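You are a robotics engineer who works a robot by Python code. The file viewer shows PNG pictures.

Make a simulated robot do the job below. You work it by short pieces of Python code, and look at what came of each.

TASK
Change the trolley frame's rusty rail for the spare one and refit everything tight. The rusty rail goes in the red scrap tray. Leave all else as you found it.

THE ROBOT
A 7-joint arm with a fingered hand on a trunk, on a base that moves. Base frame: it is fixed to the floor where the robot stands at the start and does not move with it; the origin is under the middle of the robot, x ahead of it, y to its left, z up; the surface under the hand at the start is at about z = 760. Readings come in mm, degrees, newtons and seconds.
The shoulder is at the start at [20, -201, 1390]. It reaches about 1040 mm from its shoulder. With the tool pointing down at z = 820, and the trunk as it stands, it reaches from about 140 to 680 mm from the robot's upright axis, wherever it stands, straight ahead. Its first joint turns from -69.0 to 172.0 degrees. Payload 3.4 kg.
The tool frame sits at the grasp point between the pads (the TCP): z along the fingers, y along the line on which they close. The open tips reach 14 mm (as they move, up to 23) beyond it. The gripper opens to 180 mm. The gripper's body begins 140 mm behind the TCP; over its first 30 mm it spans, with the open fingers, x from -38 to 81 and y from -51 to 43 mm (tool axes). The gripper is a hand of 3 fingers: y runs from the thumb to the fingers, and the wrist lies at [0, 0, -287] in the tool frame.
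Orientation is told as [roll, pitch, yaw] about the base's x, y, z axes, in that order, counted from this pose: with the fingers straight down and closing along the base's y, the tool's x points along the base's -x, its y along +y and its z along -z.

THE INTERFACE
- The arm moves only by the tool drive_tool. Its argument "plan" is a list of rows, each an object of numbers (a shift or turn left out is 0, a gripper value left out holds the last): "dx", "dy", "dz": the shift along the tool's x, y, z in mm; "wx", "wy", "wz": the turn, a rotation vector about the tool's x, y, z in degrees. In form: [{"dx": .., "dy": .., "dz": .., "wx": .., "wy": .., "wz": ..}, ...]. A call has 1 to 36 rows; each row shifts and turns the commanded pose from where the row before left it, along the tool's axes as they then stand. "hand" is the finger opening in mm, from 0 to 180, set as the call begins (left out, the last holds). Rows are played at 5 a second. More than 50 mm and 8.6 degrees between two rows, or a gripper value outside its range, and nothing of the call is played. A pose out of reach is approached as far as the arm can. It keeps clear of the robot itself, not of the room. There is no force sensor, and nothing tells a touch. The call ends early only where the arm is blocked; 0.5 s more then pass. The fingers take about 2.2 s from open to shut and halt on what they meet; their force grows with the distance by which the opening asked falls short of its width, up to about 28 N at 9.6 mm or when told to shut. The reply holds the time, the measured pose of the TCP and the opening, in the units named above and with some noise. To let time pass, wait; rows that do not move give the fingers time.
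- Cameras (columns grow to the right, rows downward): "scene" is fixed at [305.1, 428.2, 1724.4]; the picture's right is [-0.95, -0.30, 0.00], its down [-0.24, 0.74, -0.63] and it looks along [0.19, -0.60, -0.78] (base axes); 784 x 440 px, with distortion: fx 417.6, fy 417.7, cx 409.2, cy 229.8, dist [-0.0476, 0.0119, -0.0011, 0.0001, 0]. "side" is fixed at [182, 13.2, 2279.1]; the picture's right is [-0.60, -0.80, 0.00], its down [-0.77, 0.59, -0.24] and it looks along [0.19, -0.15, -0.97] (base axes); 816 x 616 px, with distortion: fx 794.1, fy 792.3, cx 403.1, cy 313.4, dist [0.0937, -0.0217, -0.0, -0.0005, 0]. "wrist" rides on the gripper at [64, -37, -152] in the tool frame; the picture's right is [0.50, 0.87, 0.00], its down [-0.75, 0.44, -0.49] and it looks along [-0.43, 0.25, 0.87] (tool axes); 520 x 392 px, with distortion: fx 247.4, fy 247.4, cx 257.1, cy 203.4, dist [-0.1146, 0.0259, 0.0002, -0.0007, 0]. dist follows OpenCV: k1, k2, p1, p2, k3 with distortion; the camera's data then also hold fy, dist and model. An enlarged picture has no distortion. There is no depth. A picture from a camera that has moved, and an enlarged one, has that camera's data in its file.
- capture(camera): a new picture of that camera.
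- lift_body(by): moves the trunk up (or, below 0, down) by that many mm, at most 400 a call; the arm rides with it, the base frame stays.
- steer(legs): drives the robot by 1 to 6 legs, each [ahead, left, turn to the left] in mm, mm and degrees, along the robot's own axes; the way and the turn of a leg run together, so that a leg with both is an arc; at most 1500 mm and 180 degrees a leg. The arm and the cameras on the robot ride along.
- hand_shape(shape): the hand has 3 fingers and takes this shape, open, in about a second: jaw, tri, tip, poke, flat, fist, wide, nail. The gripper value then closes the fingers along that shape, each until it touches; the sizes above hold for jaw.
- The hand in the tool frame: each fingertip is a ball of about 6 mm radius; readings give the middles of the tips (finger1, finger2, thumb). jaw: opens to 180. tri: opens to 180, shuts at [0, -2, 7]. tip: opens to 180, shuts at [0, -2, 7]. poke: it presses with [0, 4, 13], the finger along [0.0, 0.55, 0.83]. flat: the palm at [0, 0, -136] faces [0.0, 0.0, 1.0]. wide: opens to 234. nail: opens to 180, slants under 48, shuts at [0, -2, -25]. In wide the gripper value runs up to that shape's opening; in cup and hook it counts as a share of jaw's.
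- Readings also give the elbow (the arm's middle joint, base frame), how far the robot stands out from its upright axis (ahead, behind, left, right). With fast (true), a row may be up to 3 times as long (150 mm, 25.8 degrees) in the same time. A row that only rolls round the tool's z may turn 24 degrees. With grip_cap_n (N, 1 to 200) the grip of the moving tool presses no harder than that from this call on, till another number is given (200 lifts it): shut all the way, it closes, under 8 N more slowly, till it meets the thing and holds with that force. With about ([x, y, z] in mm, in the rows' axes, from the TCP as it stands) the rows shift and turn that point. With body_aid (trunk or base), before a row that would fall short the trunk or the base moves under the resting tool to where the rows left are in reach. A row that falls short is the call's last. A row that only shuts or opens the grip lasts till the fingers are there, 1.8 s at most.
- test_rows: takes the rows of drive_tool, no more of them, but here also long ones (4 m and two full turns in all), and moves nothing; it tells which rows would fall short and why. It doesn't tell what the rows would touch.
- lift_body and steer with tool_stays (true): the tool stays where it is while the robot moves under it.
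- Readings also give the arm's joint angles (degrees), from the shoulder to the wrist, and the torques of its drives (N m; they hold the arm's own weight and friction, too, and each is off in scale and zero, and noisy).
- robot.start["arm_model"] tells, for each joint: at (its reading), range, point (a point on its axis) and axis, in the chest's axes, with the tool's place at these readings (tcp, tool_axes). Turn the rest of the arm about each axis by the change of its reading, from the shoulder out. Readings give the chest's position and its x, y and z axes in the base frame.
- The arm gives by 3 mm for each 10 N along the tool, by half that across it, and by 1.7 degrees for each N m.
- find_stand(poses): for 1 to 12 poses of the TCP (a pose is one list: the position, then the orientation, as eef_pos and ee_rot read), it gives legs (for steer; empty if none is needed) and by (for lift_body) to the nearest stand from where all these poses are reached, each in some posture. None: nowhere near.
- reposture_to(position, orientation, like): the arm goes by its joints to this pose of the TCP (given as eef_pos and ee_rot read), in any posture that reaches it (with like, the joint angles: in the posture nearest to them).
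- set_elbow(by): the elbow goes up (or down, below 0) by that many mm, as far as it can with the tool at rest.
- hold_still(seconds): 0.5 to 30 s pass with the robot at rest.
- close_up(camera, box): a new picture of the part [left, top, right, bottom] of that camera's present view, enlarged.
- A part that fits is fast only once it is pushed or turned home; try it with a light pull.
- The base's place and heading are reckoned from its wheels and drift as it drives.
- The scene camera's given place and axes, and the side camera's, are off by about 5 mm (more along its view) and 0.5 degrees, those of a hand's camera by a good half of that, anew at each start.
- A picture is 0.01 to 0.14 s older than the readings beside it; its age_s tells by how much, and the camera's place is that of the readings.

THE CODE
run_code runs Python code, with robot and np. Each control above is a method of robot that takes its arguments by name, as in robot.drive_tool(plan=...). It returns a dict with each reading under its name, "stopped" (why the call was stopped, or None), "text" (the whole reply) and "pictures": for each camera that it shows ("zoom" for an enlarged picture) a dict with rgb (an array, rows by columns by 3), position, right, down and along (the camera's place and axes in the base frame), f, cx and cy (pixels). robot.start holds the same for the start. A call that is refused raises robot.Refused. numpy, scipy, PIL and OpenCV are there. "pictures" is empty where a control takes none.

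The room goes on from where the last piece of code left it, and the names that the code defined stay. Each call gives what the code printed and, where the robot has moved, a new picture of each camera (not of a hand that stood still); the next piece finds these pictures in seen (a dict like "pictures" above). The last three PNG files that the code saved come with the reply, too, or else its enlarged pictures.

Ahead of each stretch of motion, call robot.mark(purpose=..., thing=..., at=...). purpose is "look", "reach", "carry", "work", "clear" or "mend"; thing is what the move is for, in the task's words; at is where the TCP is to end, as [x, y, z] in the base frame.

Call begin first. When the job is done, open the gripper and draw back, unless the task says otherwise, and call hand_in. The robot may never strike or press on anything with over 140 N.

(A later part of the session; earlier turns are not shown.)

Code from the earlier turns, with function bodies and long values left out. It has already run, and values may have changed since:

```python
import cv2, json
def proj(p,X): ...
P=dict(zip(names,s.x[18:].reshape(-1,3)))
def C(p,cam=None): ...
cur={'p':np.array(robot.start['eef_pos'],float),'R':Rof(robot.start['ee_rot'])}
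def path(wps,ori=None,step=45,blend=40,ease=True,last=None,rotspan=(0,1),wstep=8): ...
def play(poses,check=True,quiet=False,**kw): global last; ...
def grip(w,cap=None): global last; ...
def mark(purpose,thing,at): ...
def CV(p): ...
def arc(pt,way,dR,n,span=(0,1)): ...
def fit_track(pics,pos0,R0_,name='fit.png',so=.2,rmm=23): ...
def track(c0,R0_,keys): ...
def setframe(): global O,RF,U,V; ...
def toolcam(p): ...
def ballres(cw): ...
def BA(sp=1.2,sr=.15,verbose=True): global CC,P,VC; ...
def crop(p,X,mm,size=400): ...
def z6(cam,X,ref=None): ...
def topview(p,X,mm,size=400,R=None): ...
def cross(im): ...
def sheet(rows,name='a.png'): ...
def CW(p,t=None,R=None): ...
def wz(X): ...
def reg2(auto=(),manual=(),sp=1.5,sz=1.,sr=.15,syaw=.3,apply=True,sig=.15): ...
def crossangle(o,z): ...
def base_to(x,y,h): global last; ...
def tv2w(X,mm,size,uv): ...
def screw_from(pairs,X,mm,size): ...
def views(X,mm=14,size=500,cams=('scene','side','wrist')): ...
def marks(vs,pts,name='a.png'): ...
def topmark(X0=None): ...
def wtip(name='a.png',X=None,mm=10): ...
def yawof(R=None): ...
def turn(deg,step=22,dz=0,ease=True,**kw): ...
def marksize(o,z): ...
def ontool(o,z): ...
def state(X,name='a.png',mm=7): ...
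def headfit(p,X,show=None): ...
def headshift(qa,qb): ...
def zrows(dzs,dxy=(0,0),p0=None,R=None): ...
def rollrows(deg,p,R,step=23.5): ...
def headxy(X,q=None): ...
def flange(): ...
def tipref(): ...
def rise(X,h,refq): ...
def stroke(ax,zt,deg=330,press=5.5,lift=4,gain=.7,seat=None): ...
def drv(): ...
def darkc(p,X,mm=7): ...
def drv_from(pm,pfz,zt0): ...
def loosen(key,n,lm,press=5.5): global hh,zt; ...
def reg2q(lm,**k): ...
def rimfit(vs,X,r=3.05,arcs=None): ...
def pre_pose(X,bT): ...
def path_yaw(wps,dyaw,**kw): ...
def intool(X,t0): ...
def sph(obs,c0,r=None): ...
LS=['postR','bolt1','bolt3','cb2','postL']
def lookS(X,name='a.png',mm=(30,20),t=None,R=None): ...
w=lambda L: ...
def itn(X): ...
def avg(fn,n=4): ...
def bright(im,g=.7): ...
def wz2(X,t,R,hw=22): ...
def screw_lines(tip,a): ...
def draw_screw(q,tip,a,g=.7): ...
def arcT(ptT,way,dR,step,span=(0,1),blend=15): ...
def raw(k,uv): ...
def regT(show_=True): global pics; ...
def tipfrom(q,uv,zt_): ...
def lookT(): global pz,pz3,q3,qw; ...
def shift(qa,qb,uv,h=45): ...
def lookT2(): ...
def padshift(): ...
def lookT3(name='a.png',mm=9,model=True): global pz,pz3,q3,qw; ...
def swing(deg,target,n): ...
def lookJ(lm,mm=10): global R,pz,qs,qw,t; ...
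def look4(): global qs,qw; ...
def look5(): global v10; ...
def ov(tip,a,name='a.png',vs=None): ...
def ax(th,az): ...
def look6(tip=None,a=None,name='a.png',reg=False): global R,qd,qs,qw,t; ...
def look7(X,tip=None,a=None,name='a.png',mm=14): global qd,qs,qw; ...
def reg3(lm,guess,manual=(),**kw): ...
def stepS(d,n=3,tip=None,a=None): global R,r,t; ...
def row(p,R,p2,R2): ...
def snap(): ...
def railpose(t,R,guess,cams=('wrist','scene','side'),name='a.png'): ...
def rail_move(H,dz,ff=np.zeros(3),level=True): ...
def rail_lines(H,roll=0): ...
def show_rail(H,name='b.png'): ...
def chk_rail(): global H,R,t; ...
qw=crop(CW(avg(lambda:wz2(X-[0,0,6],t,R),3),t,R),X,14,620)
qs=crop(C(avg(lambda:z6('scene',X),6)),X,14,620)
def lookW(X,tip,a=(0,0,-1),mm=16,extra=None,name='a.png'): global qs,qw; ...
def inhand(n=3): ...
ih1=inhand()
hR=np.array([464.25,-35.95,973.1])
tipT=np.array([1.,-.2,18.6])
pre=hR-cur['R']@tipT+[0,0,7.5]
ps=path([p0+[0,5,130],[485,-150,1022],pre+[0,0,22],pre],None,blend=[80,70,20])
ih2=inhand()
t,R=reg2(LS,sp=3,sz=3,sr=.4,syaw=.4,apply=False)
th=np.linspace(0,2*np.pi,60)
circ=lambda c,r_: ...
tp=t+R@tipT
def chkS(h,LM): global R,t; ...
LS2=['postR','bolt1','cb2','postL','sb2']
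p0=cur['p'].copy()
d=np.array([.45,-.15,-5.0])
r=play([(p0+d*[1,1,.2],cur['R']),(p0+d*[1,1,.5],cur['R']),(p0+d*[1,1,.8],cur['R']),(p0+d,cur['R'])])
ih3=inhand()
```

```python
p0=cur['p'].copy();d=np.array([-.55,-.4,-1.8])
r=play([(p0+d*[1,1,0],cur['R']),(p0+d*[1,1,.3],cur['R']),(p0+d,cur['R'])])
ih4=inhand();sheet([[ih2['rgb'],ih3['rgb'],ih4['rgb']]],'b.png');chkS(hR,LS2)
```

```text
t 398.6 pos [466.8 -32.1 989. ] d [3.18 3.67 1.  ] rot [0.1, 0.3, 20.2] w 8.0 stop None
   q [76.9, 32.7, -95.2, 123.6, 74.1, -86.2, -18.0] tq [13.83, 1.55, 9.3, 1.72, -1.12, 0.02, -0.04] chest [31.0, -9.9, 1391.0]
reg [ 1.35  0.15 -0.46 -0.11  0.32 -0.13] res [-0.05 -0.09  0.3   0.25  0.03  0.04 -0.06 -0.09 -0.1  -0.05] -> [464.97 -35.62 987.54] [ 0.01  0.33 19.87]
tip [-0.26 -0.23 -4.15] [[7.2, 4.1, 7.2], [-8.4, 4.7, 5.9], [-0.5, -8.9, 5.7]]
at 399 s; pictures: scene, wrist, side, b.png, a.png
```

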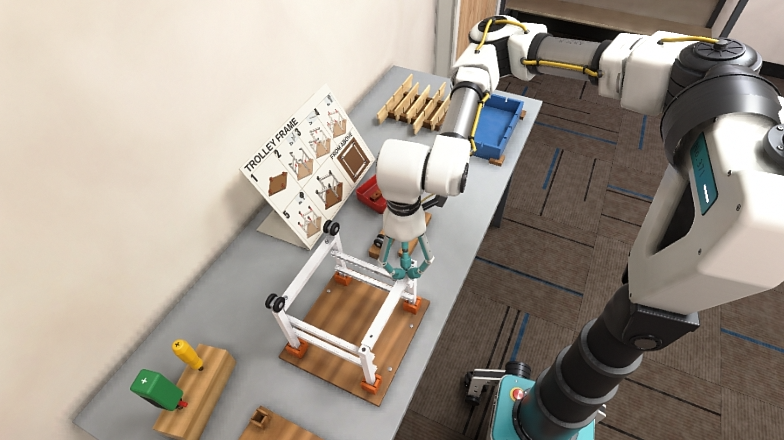

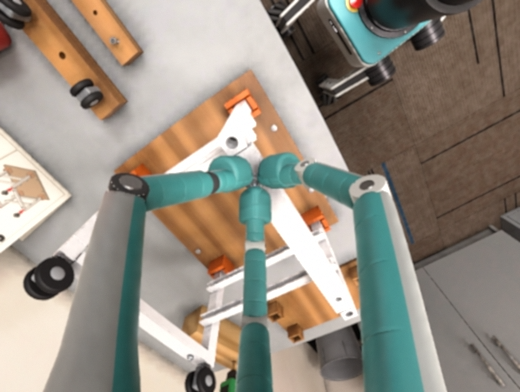

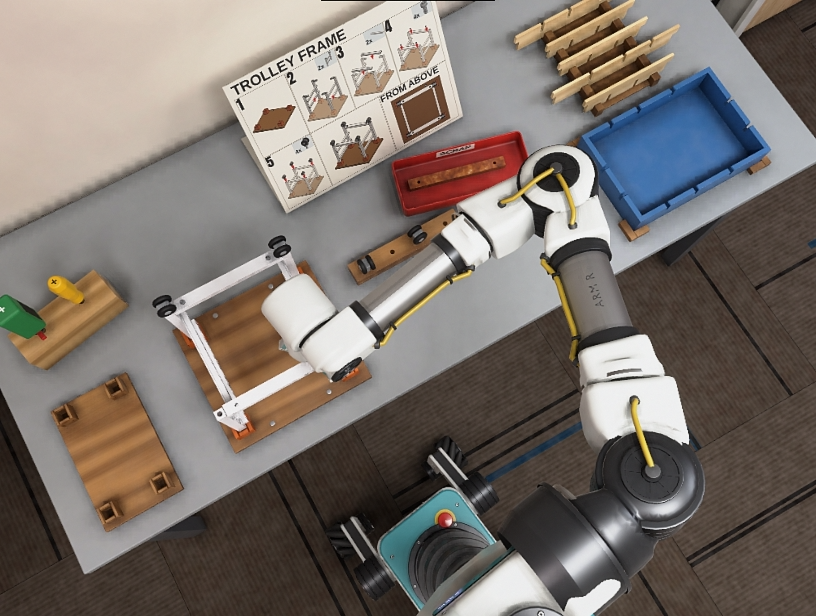

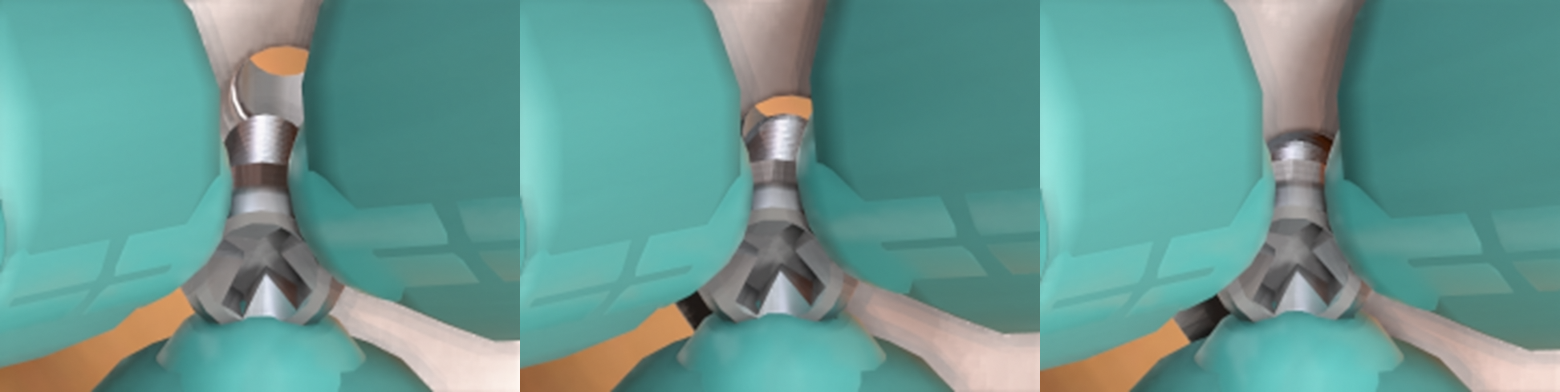

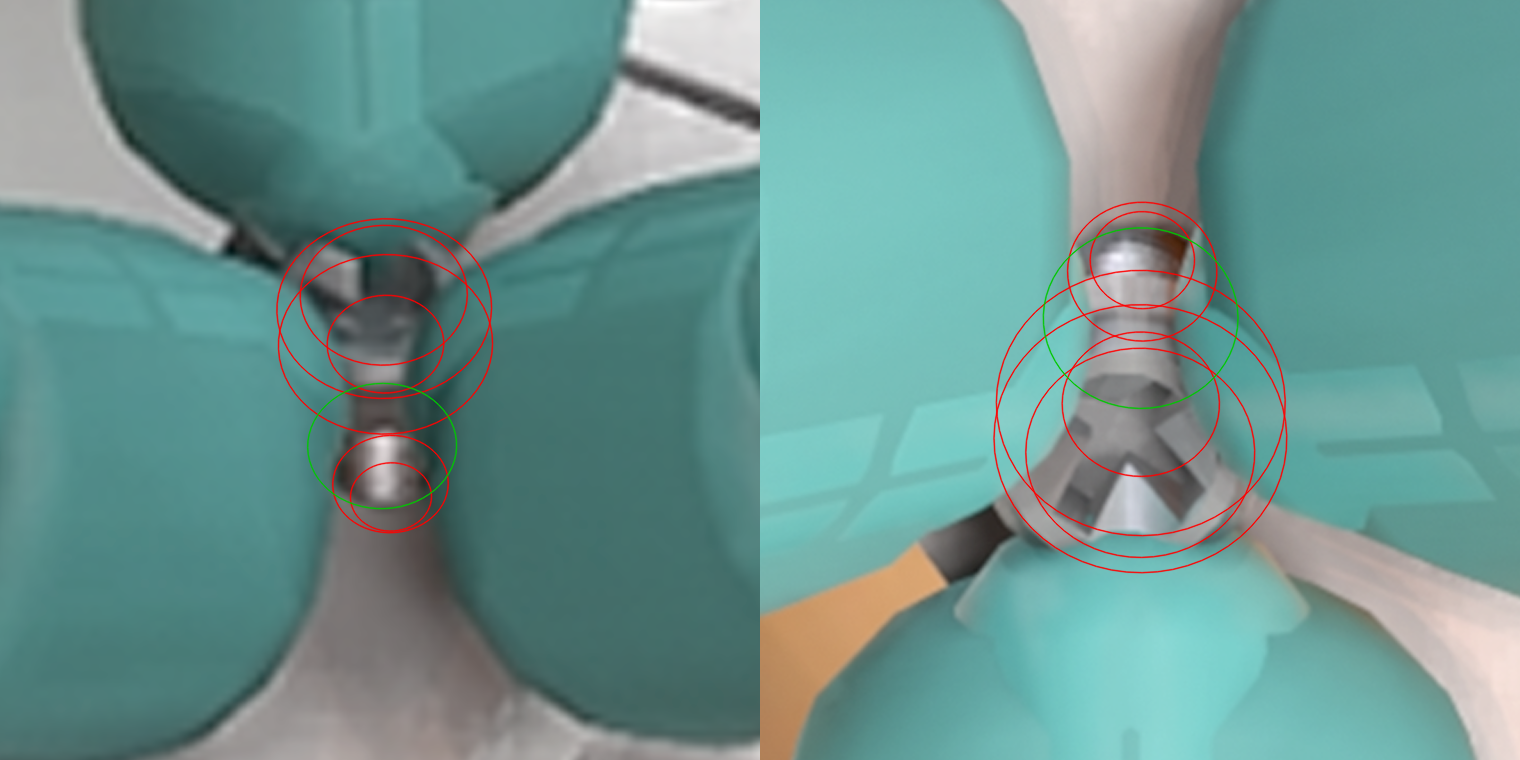

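```python
p0=cur['p'].copy();r=play([(p0+[.1,.1,-1.5],cur['R'])])
mark('clear','right screw',p0+[0,0,30]);r=grip(20)
t,R=reg2(LS2,sp=3,sz=3,sr=.4,syaw=.4,apply=False)
lookW(hR+[0,0,5],np.r_[P['scR'][:2],981.2-15.4],mm=12,extra=[circ(hR,3.15)]);print(rimfit([qw,qs],np.r_[P['scR'][:2],981.2]))
```

```text
t 399.2 pos [466.4 -30.8 986.2] d [ 2.68  4.87 -0.3 ] rot [0.1, 0.4, 20.2] w 8.6 stop None
   q [77.6, 32.5, -96.1, 123.4, 74.3, -85.5, -17.8] tq [14.9, 0.48, 9.58, 1.03, -1.49, 0.0, -0.03] chest [32.2, -9.7, 1390.1]
t 400.6 pos [466.5 -31.2 986.5] d [ 2.78  4.47 -0.  ] rot [0.0, 0.3, 20.2] w 21.1 stop None
   q [77.6, 32.5, -96.1, 123.5, 74.3, -85.5, -17.8] tq [14.05, 1.07, 9.56, 1.83, -1.03, -0.07, -0.02] chest [32.3, -9.7, 1390.1]
   tips [[14.8, 7.5, 6.4], [-14.9, 8.5, 6.5], [0.3, -16.2, 7.5]]
reg [ 1.29  0.18 -0.91 -0.08  0.3  -0.14] res [-0.04 -0.1   0.31  0.23  0.02  0.07 -0.08 -0.08 -0.08 -0.07] -> [465.01 -35.49 985.59] [ 0.03  0.31 19.86]
(array([464.23, -35.98, 982.08]), 0.05766016513886152)
at 401 s; pictures: scene, wrist, side, a.png
```

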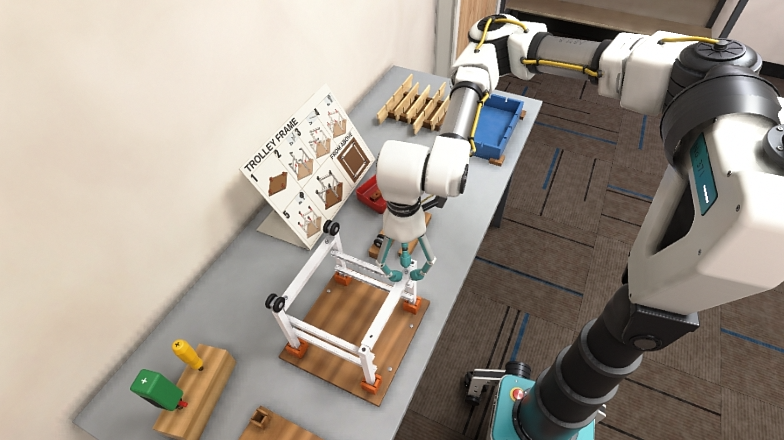

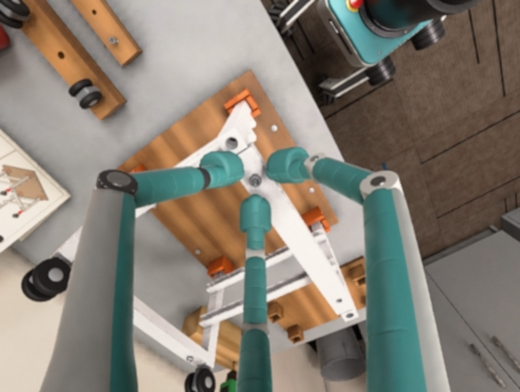

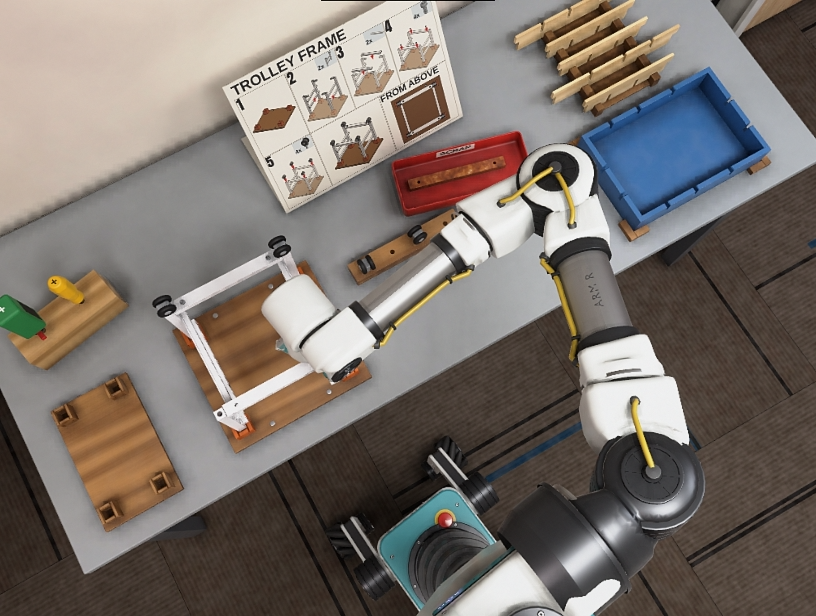

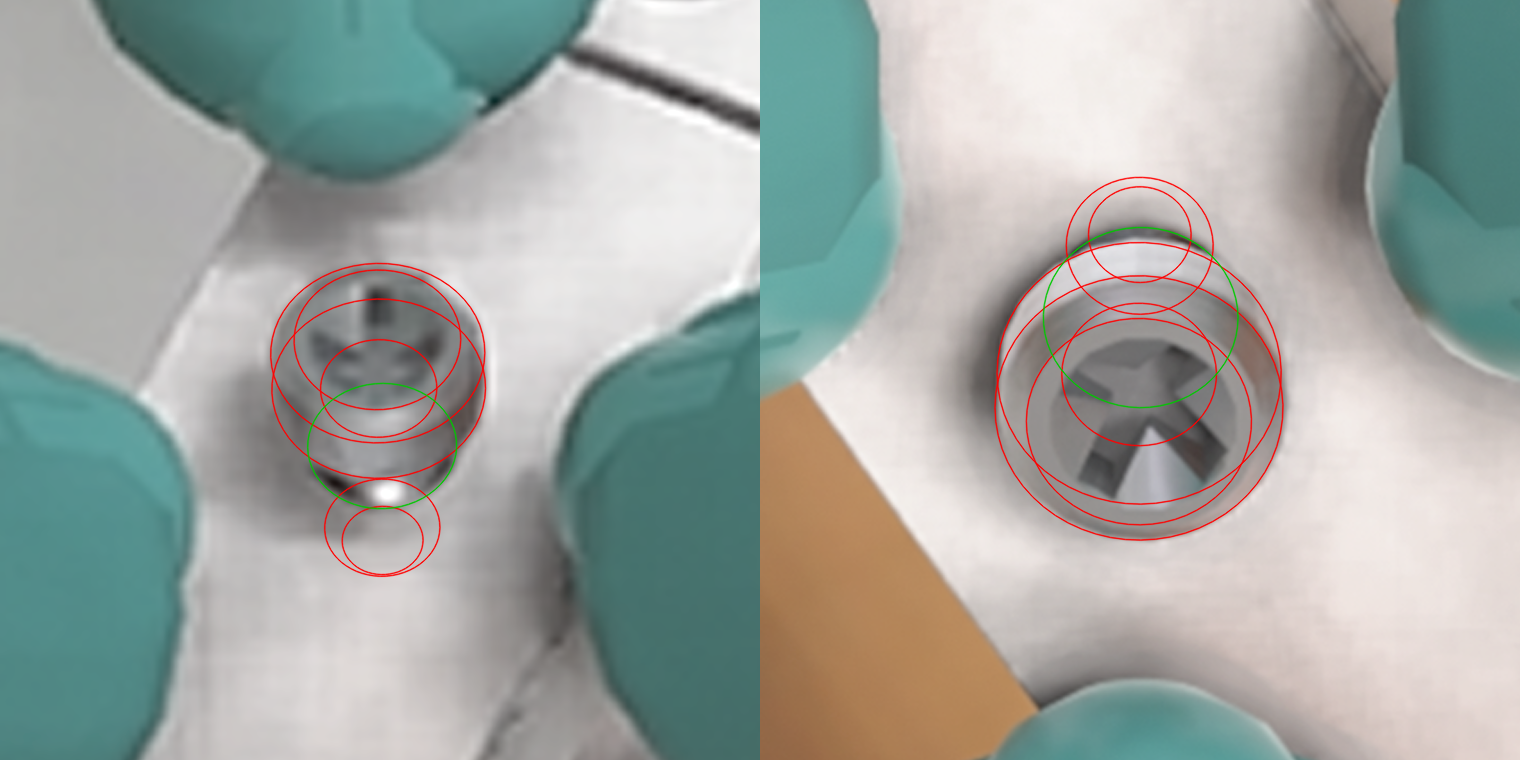

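```python
p0=cur['p'].copy();pre=np.r_[P['pkL'][:2],813]
ps=path([p0+[0,0,42],[500,-170,1015],pre+[0,0,90],pre],None,blend=[22,70,70]);print([p[0].round() for p in ps])
mark('reach','left screw',np.r_[P['pkL'][:2],795]);r=play(ps)
t,R=reg2(['sb2','sb3','sb4','cb4','cb2'],sp=3,sz=3,sr=.4,syaw=.4,apply=False)
X=P['pkL'];lookW(X-[0,0,4],X-[0,0,15.5],mm=12,extra=[circ(P['sb1'],2.9)]);print(rimfit([qw,qs],X))
```

```text
[array([ 464.,  -36., 1004.]), array([ 469.,  -54., 1027.]), array([ 480.,  -95., 1023.]), array([ 491., -136., 1015.]), array([ 503., -172.,  995.]), array([ 513., -200.,  964.]), array([ 522., -220.,  927.]), array([ 528., -234.,  887.]), array([ 530., -237.,  850.]), array([ 530., -237.,  825.]), array([ 530., -237.,  813.])]
t 403.4 pos [ 531.5 -232.7  812.4] d [ 1.93  4.16 -0.6 ] rot [0.0, 0.4, 20.2] w 22.0 stop None
   q [63.7, 47.5, -100.9, 102.6, 64.0, -65.9, -47.3] tq [12.7, 6.15, 8.54, 2.48, -1.05, 0.01, 0.02] chest [31.6, -12.2, 1393.1]
bad cb2 4.08
reg [-0.13  0.14 -0.    0.1   0.18 -0.01] res [-0.    0.01  0.    0.04 -0.02 -0.04  0.02  0.  ] -> [ 529.44 -236.72  813.  ] [ 0.16  0.14 20.  ]
(array([ 529.53, -236.81,  791.76]), 0.07635098836114151)
at 403 s; pictures: scene, wrist, side, a.png
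```

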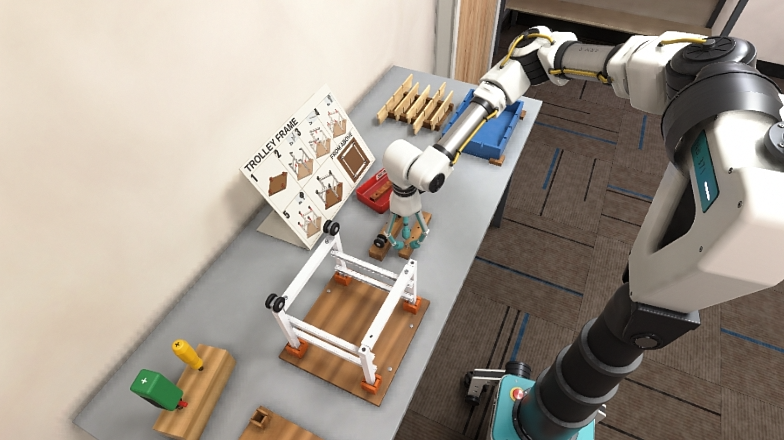

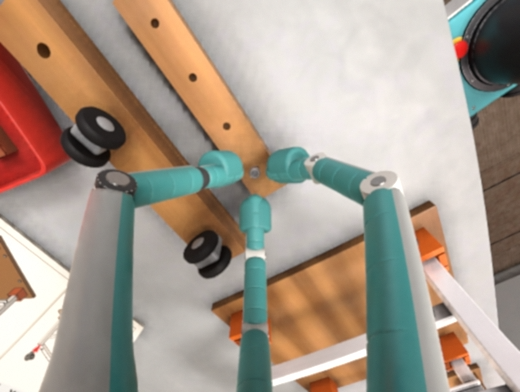

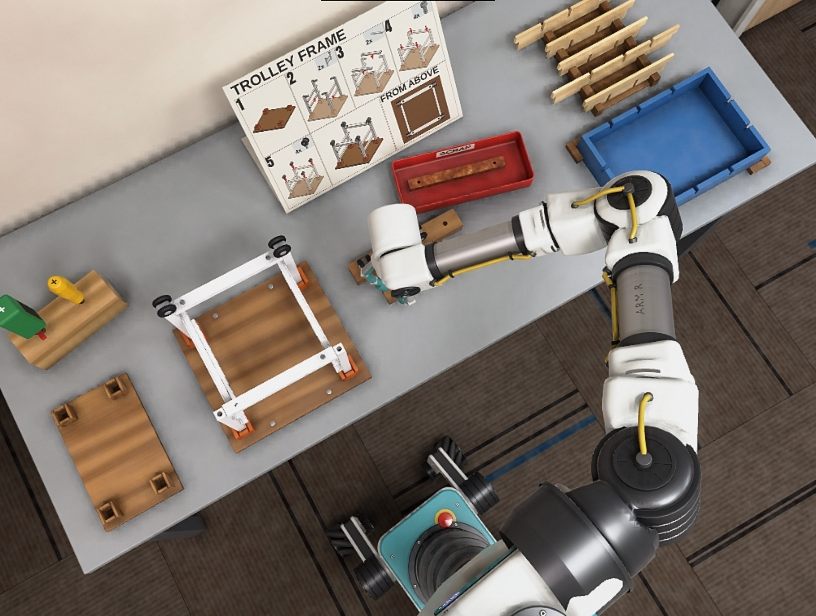

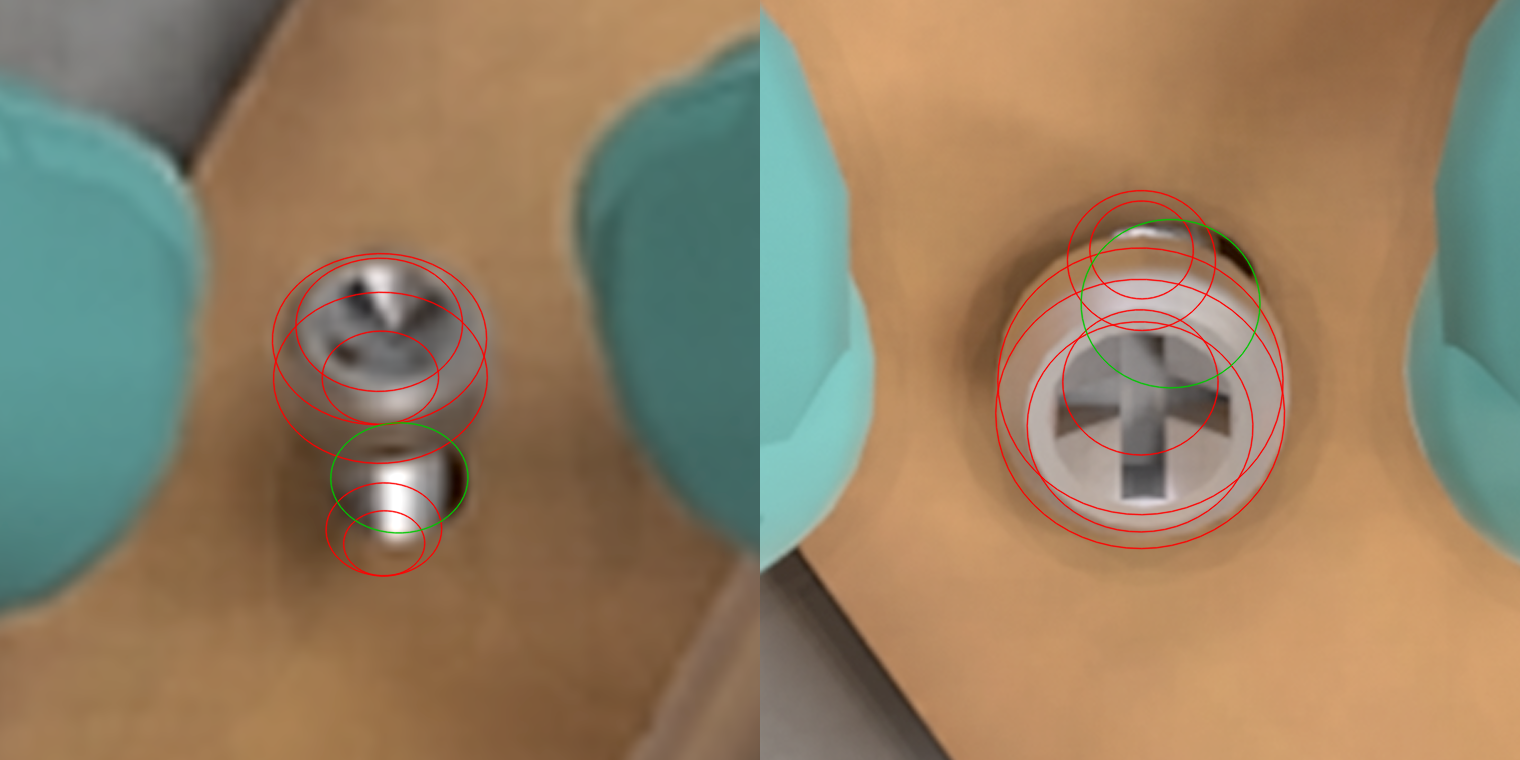

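```python
cur['p']=t.copy();Gs=np.array([529.7,-236.1,795.1])
p0=cur['p'].copy();d=Gs-p0
r=play([(p0+d*[min(1,2*f),min(1,2*f),f],cur['R']) for f in(.12,.35,.6,.82,.95,1)],hand=16,grip_cap_n=4)
t,R=reg2(['sb3','sb4','cb4','sb2'],sp=2,sz=2,sr=.4,syaw=.4,apply=False);print(t+R@[.9,-.3,6.5]-P['sb1'],r['fingertips'])
X=np.array([529.5,-237.0,791.9]);lookW(X-[0,0,4],X-[0,0,15.5],mm=14,extra=[circ(P['sb1'],2.9)])
```

```text
t 405.1 pos [ 530.9 -231.9  795.8] d [1.2 4.2 0.7] rot [0.1, 0.3, 20.2] w 17.1 stop None
   q [62.2, 46.4, -101.3, 100.5, 63.0, -64.4, -47.6] tq [12.93, 6.31, 8.69, 2.48, -1.0, -0.13, 0.02] chest [31.6, -12.2, 1393.1]
reg [-0.68 -0.15  0.07  0.1   0.15  0.  ] res [-0.01  0.01 -0.01 -0.02  0.01  0.    0.01  0.02] -> [ 529.02 -236.25  795.17] [ 0.14  0.1  20.  ]
[-0.42 -0.4   6.51] [[12.4, 6.4, 6.7], [-12.3, 6.9, 7.1], [-0.4, -14.1, 7.3]]
at 405 s; pictures: scene, wrist, side, a.png
```

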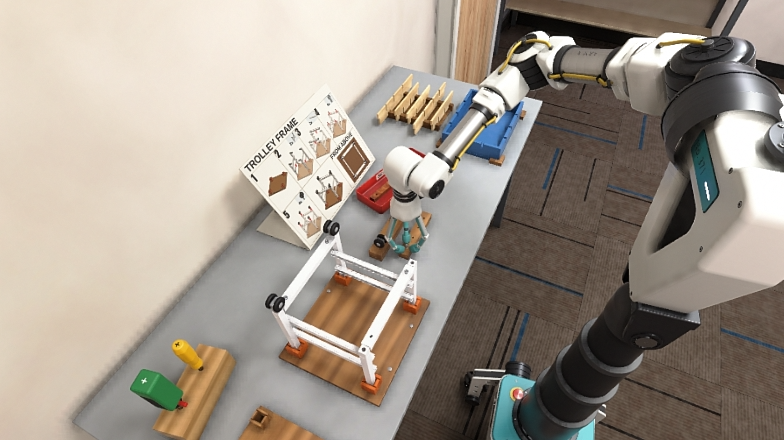

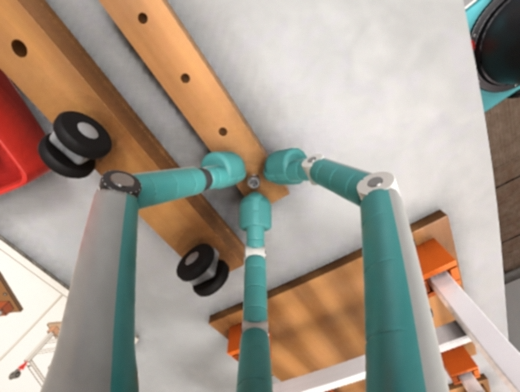

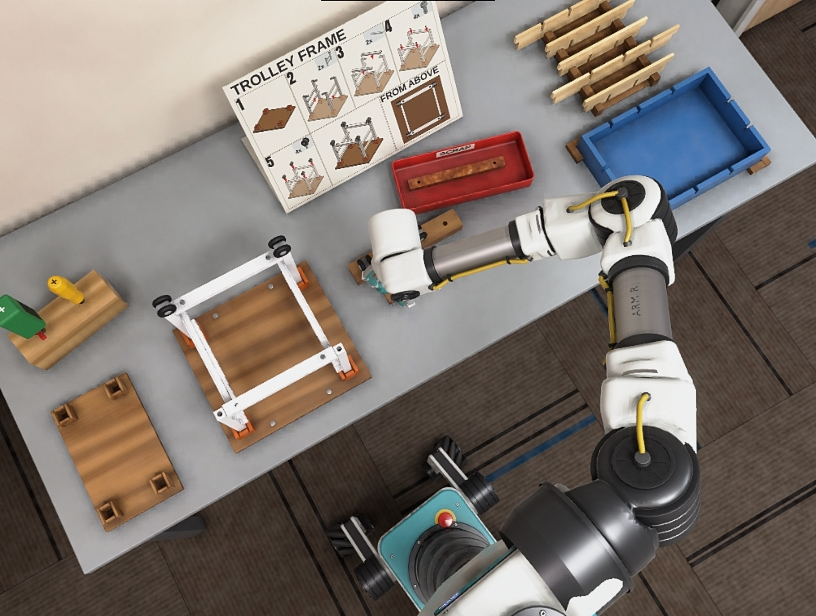

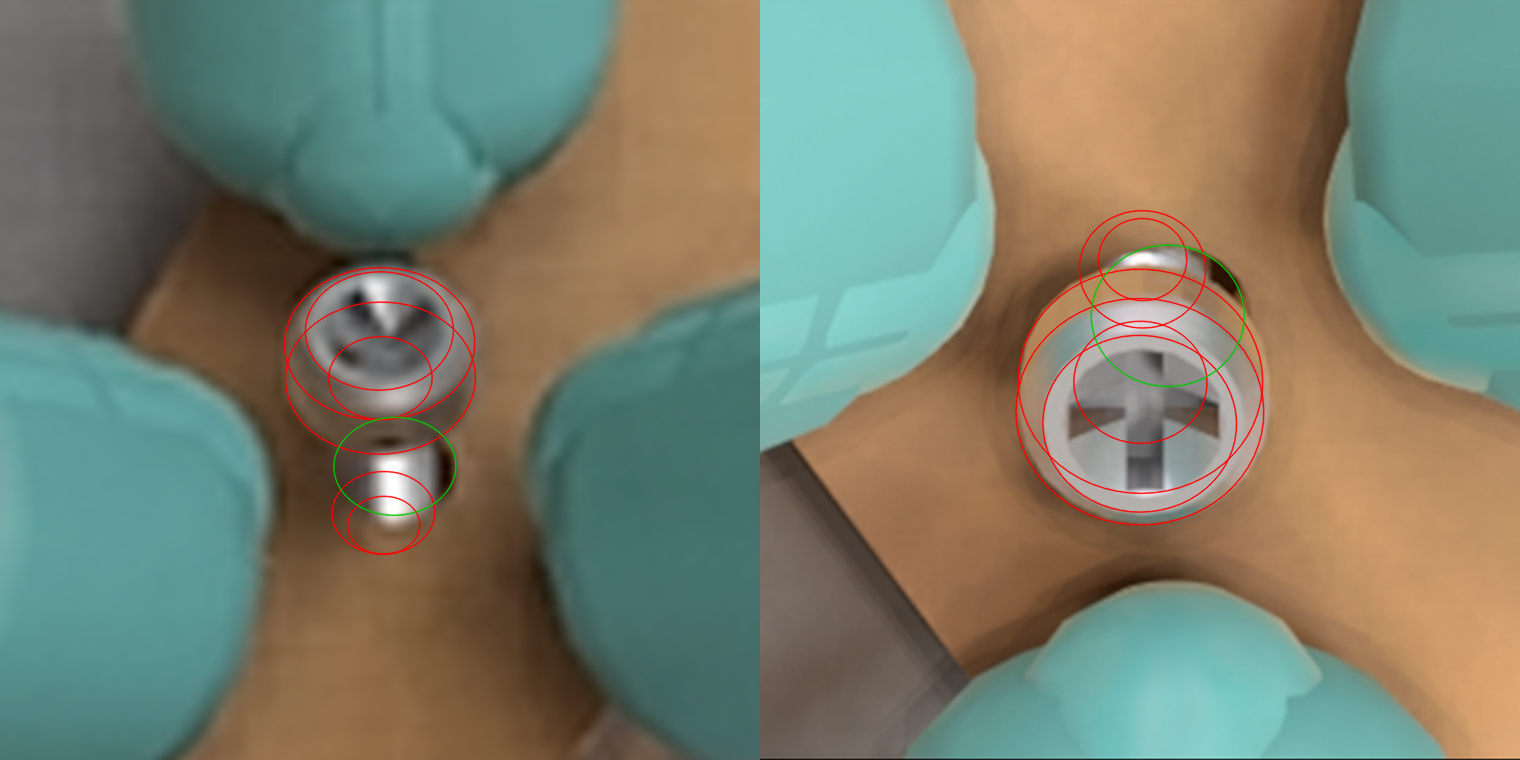

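```python
r=grip(5.5,4);ih0=inhand()
p0=cur['p'].copy();mark('carry','left screw',np.r_[P['scL'][:2],986])
r=play([(p0+[.3,0,z],cur['R']) for z in (2,6,12,22)]);print(r['fingertips'])
ih1=inhand();sheet([[ih0['rgb'],ih1['rgb'],np.clip(128+2*(ih1['rgb'].astype(float)-ih0['rgb']),0,255).astype(np.uint8)]],'b.png')
t,R=reg2(['sb3','sb4','cb4','sb2'],sp=2,sz=2,sr=.4,syaw=.4,apply=False)
tipT=np.array([1.,-.2,19.0]);tp=t+R@tipT;lookW(tp+[0,0,10],tp,R[:,2])
```

```text
t 406.0 pos [ 531.1 -232.   796.3] d [1.4 4.1 1.2] rot [0.1, 0.3, 20.2] w 10.5 stop None
   q [62.2, 46.5, -101.2, 100.5, 63.0, -64.5, -47.6] tq [13.14, 6.05, 8.59, 2.39, -0.93, -0.08, -0.01] chest [31.6, -12.1, 1393.1]
   tips [[6.6, 4.7, 6.5], [-8.6, 4.7, 4.8], [0.5, -9.4, 6.4]]
t 407.4 pos [ 533.  -233.6  817.1] d [3.  2.5 0. ] rot [0.1, 0.3, 20.2] w 10.1 stop None
   q [64.9, 47.7, -101.8, 103.1, 64.5, -65.8, -47.1] tq [13.51, 5.98, 8.69, 2.39, -0.81, -0.19, -0.05] chest [31.3, -12.0, 1393.4]
[[6.6, 4.7, 6.5], [-8.6, 4.7, 4.8], [0.5, -9.4, 6.4]]
reg [ 0.4  -1.34 -0.26  0.06  0.11 -0.03] res [-0.01  0.04  0.   -0.04  0.01  0.   -0.01 -0.01] -> [ 530.4  -237.44  816.84] [ 0.09  0.08 19.97]
at 407 s; pictures: scene, wrist, side, b.png, a.png
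```

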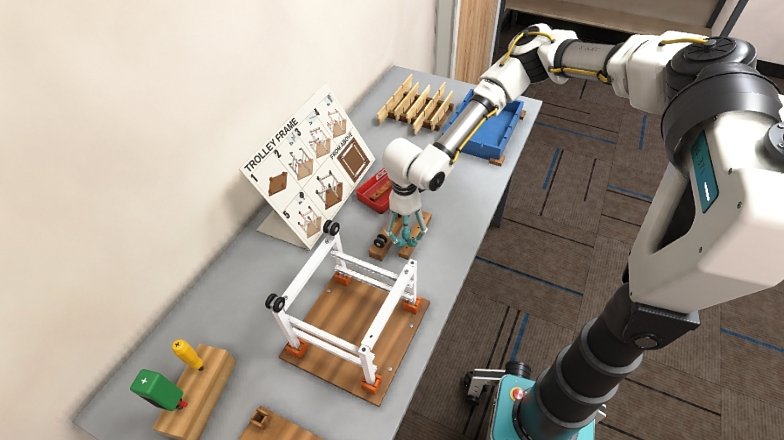

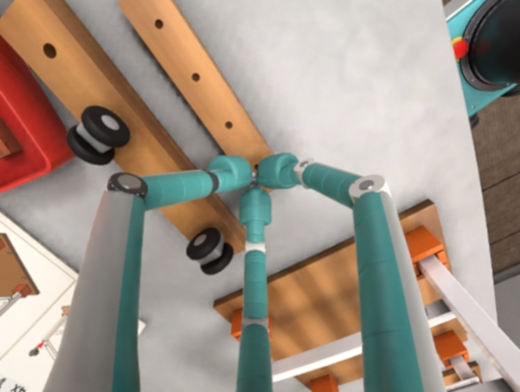

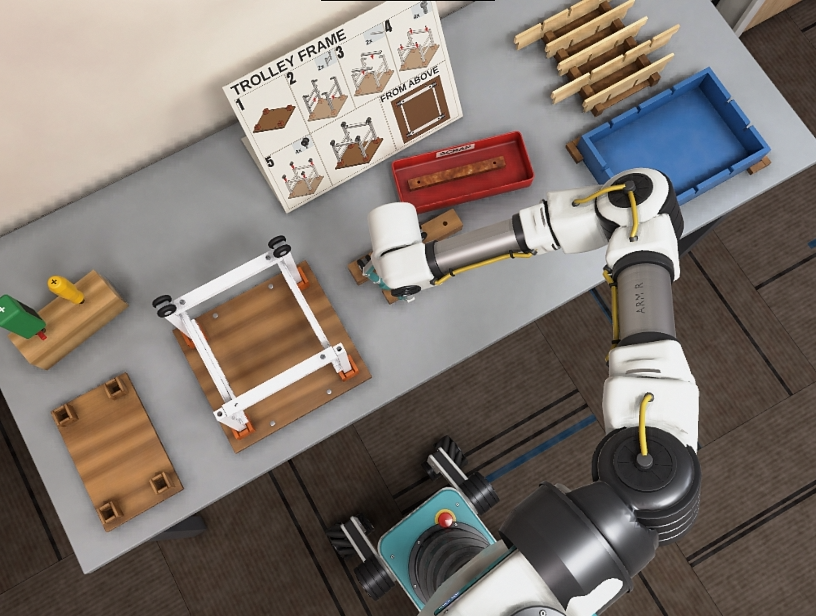

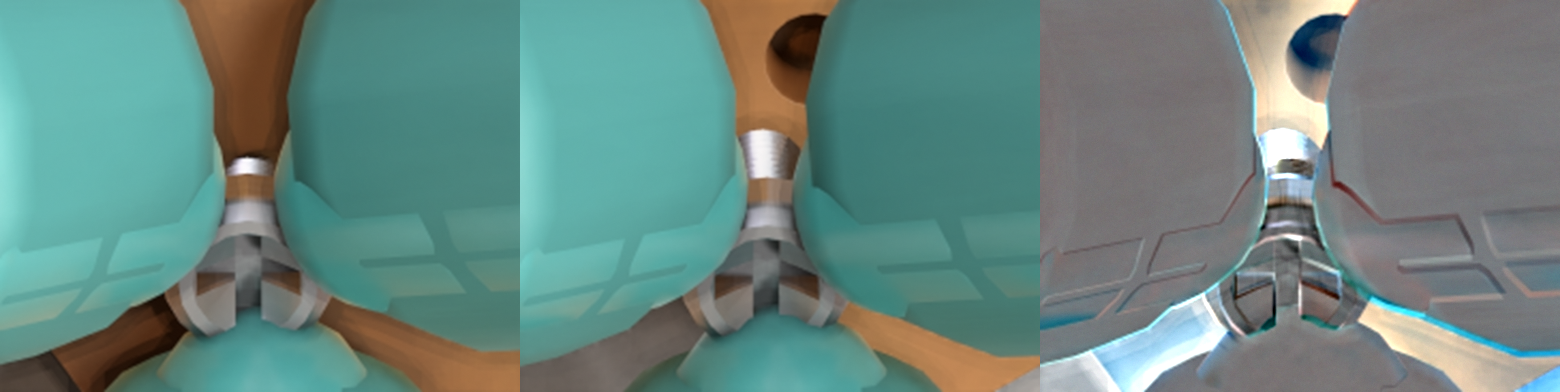

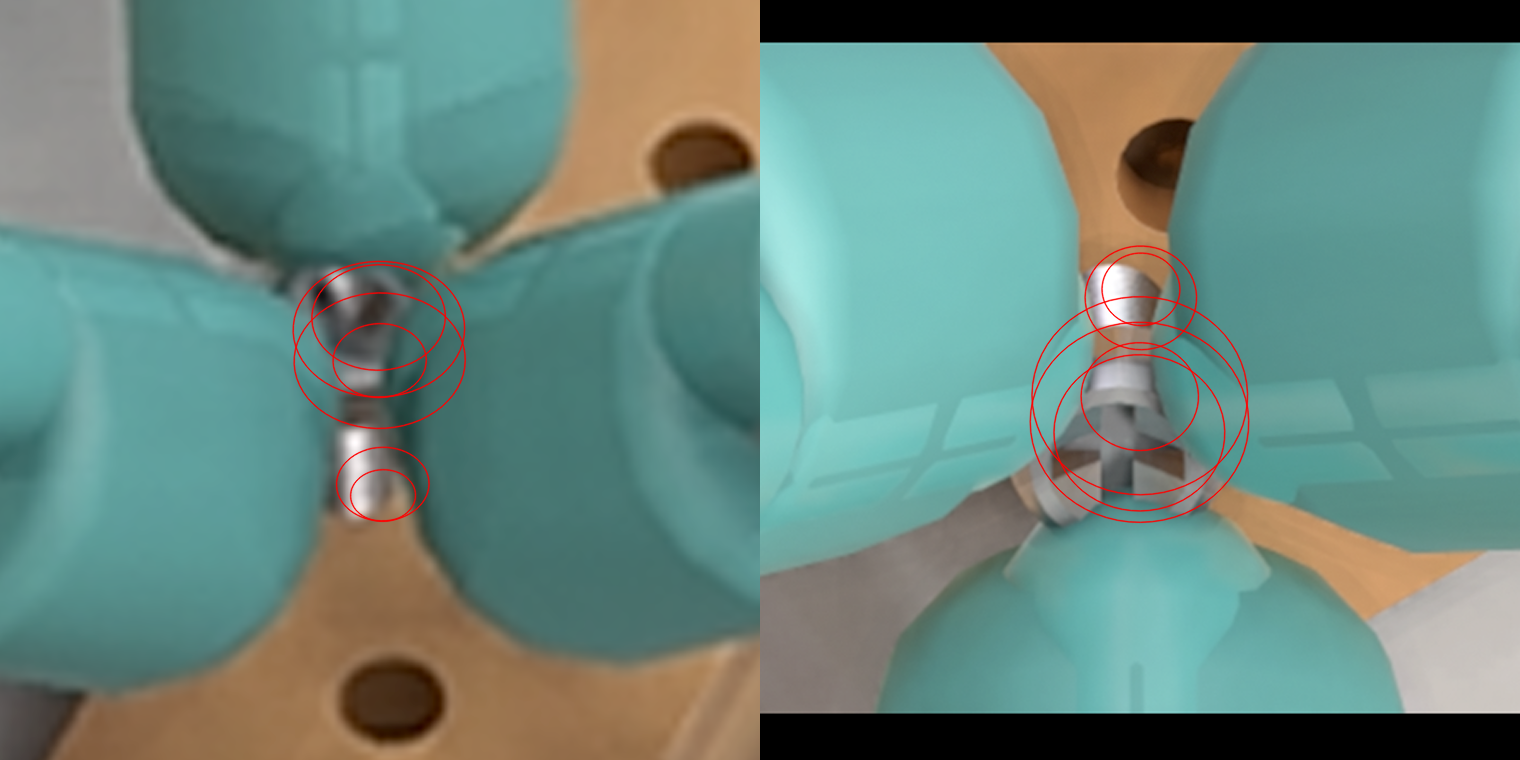

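```python
hL=np.array([485.95,122.7,973.1]);tipT=np.array([-.05,-.55,19.0]);pre=hL-cur['R']@tipT+[-.8,0,8]
p0=cur['p'].copy()
ps=path([p0+[0,5,125],[510,-110,1025],pre+[0,0,24],pre],None,blend=[80,70,22]);print([p[0].round() for p in ps])
r=play(ps);print(r['fingertips'])
ih2=inhand();sheet([[ih1['rgb'],ih2['rgb'],np.clip(128+2*(ih2['rgb'].astype(float)-ih1['rgb']),0,255).astype(np.uint8)]],'b.png')
LL=['bolt1','bolt2','bolt3','postL'];chkS(hL,LL)
```

```text
[array([ 530., -235.,  834.]), array([ 530., -234.,  869.]), array([ 529., -228.,  911.]), array([ 526., -208.,  949.]), array([ 521., -178.,  978.]), array([ 515., -142., 1001.]), array([ 510., -102., 1016.]), array([ 505.,  -60., 1024.]), array([ 500.,  -18., 1025.]), array([ 495.,   25., 1024.]), array([ 491.,   68., 1024.]), array([ 487.,  105., 1024.]), array([ 485.,  123., 1012.]), array([ 485.,  123., 1000.])]
t 410.6 pos [ 484.   127.6 1000.4] d [-0.91  4.4   0.3 ] rot [0.0, 0.5, 20.1] w 8.4 stop None
   q [78.6, 9.2, -93.9, 104.8, 77.8, -87.5, -13.6] tq [15.3, -0.96, 10.14, 1.62, -1.14, 0.02, 0.0] chest [31.4, -7.0, 1391.3]
[[7.7, 3.9, 7.0], [-7.5, 4.3, 7.2], [0.5, -9.4, 6.4]]
reg [-1.51  0.25 -1.15 -0.05  0.39 -0.1 ] res [ 0.04 -0.1   0.04  0.02 -0.13  0.1   0.03 -0.  ] -> [483.4  123.45 998.95] [ 0.08  0.39 19.9 ]
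tip [-2.44  0.23  6.85] [[7.7, 3.9, 7.0], [-7.5, 4.3, 7.2], [0.5, -9.4, 6.4]]
at 411 s; pictures: scene, wrist, side, b.png, a.png
```

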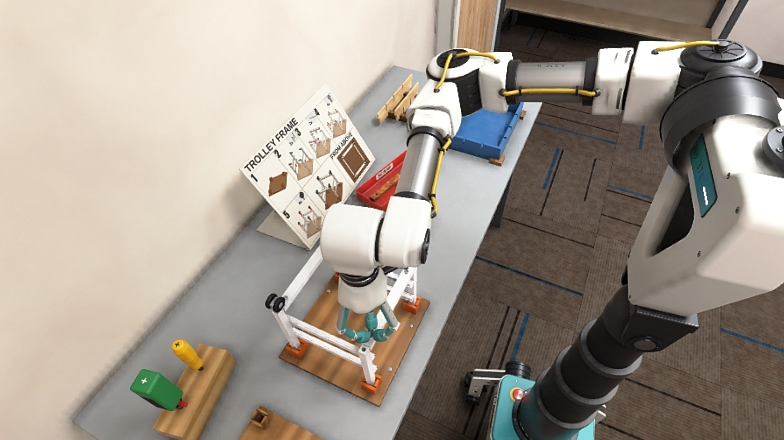

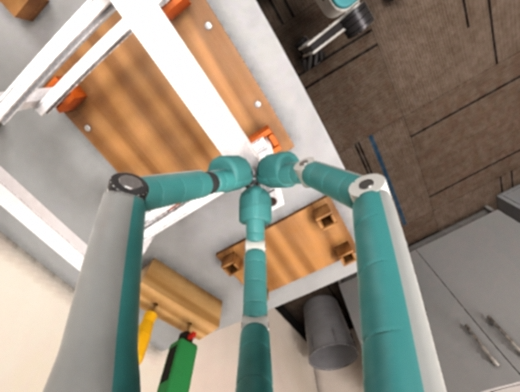

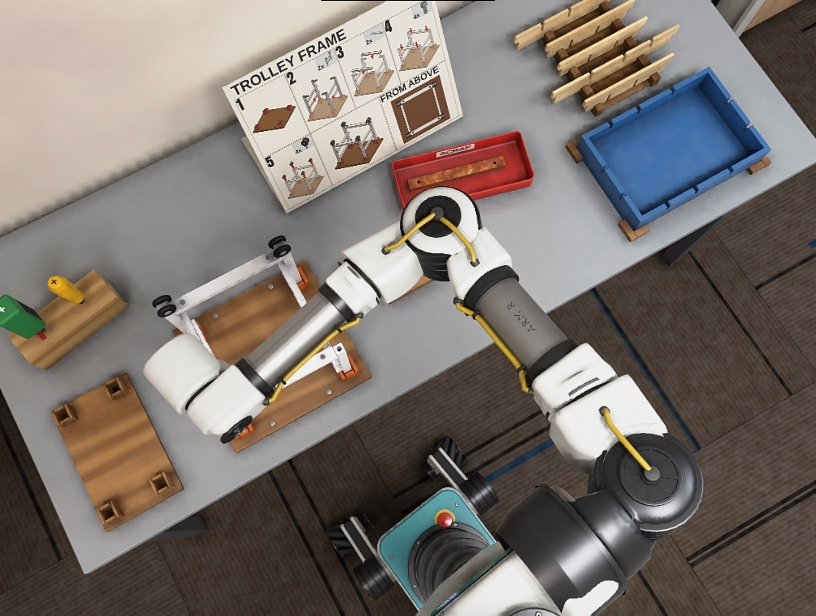

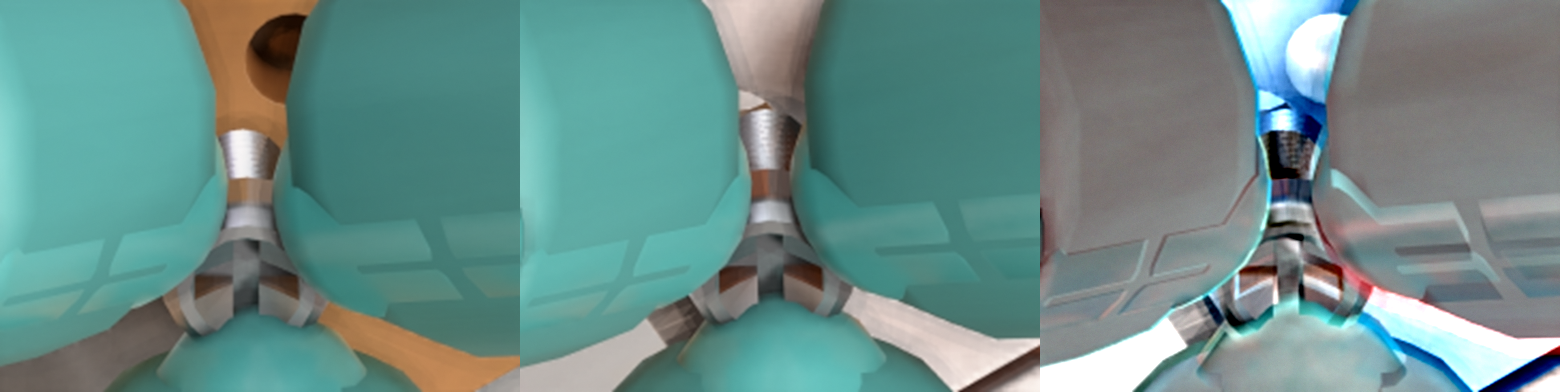

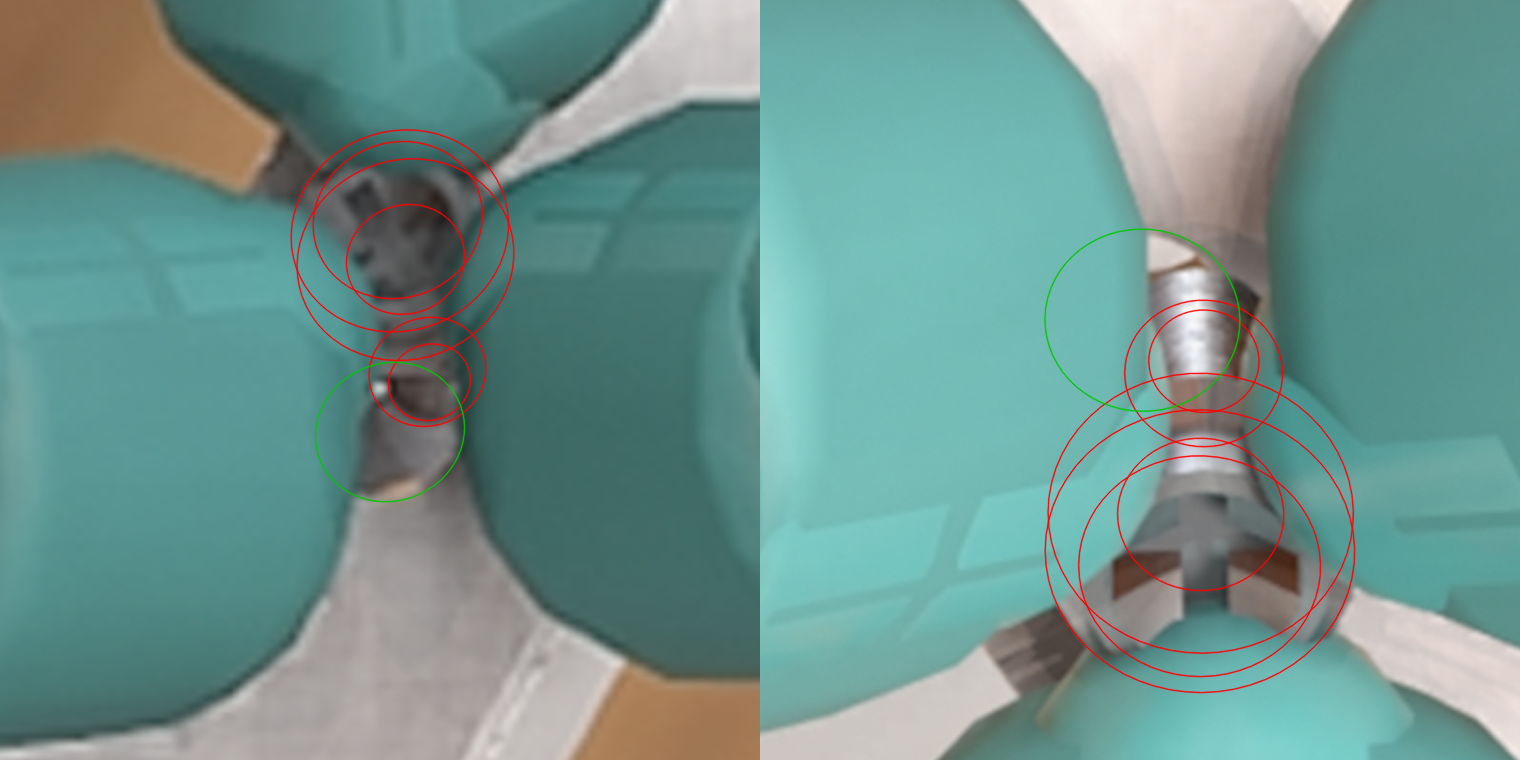

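```python
X=hL+[-2,0,8];qs=crop(C(avg(lambda:z6('scene',X),10)),X,9,760);qw=crop(CW(avg(lambda:wz2(X,t,R,16),4),t,R),X,10,760)
def ov2(tipT_,headT_,name='a.png',h=hL):
    tp=t+R@np.array(tipT_);hd=t+R@np.array(headT_);a=(tp-hd)/np.linalg.norm(tp-hd);ims=[]
    for q,g in((qs,.55),(qw,.8)):
        im=draw_screw(q,tp,a,g);cv2.polylines(im,[(proj(q,circ(h,3.15))*16).astype(np.int32)],False,(0,200,0),1,cv2.LINE_AA,4);ims.append(im)
    sheet([ims],name);print('tip-h',tp-h,np.linalg.norm(tp-hd))
sheet([[bright(qs['rgb'],.55),bright(qw['rgb'],.8)]],'b.png')
ov2([.95,-1.05,19.2],[.2,-.6,3.8])
```

```text
tip-h [-3.21 -0.58  6.65] 15.424817665048726
at 411 s; pictures: b.png, a.png
```

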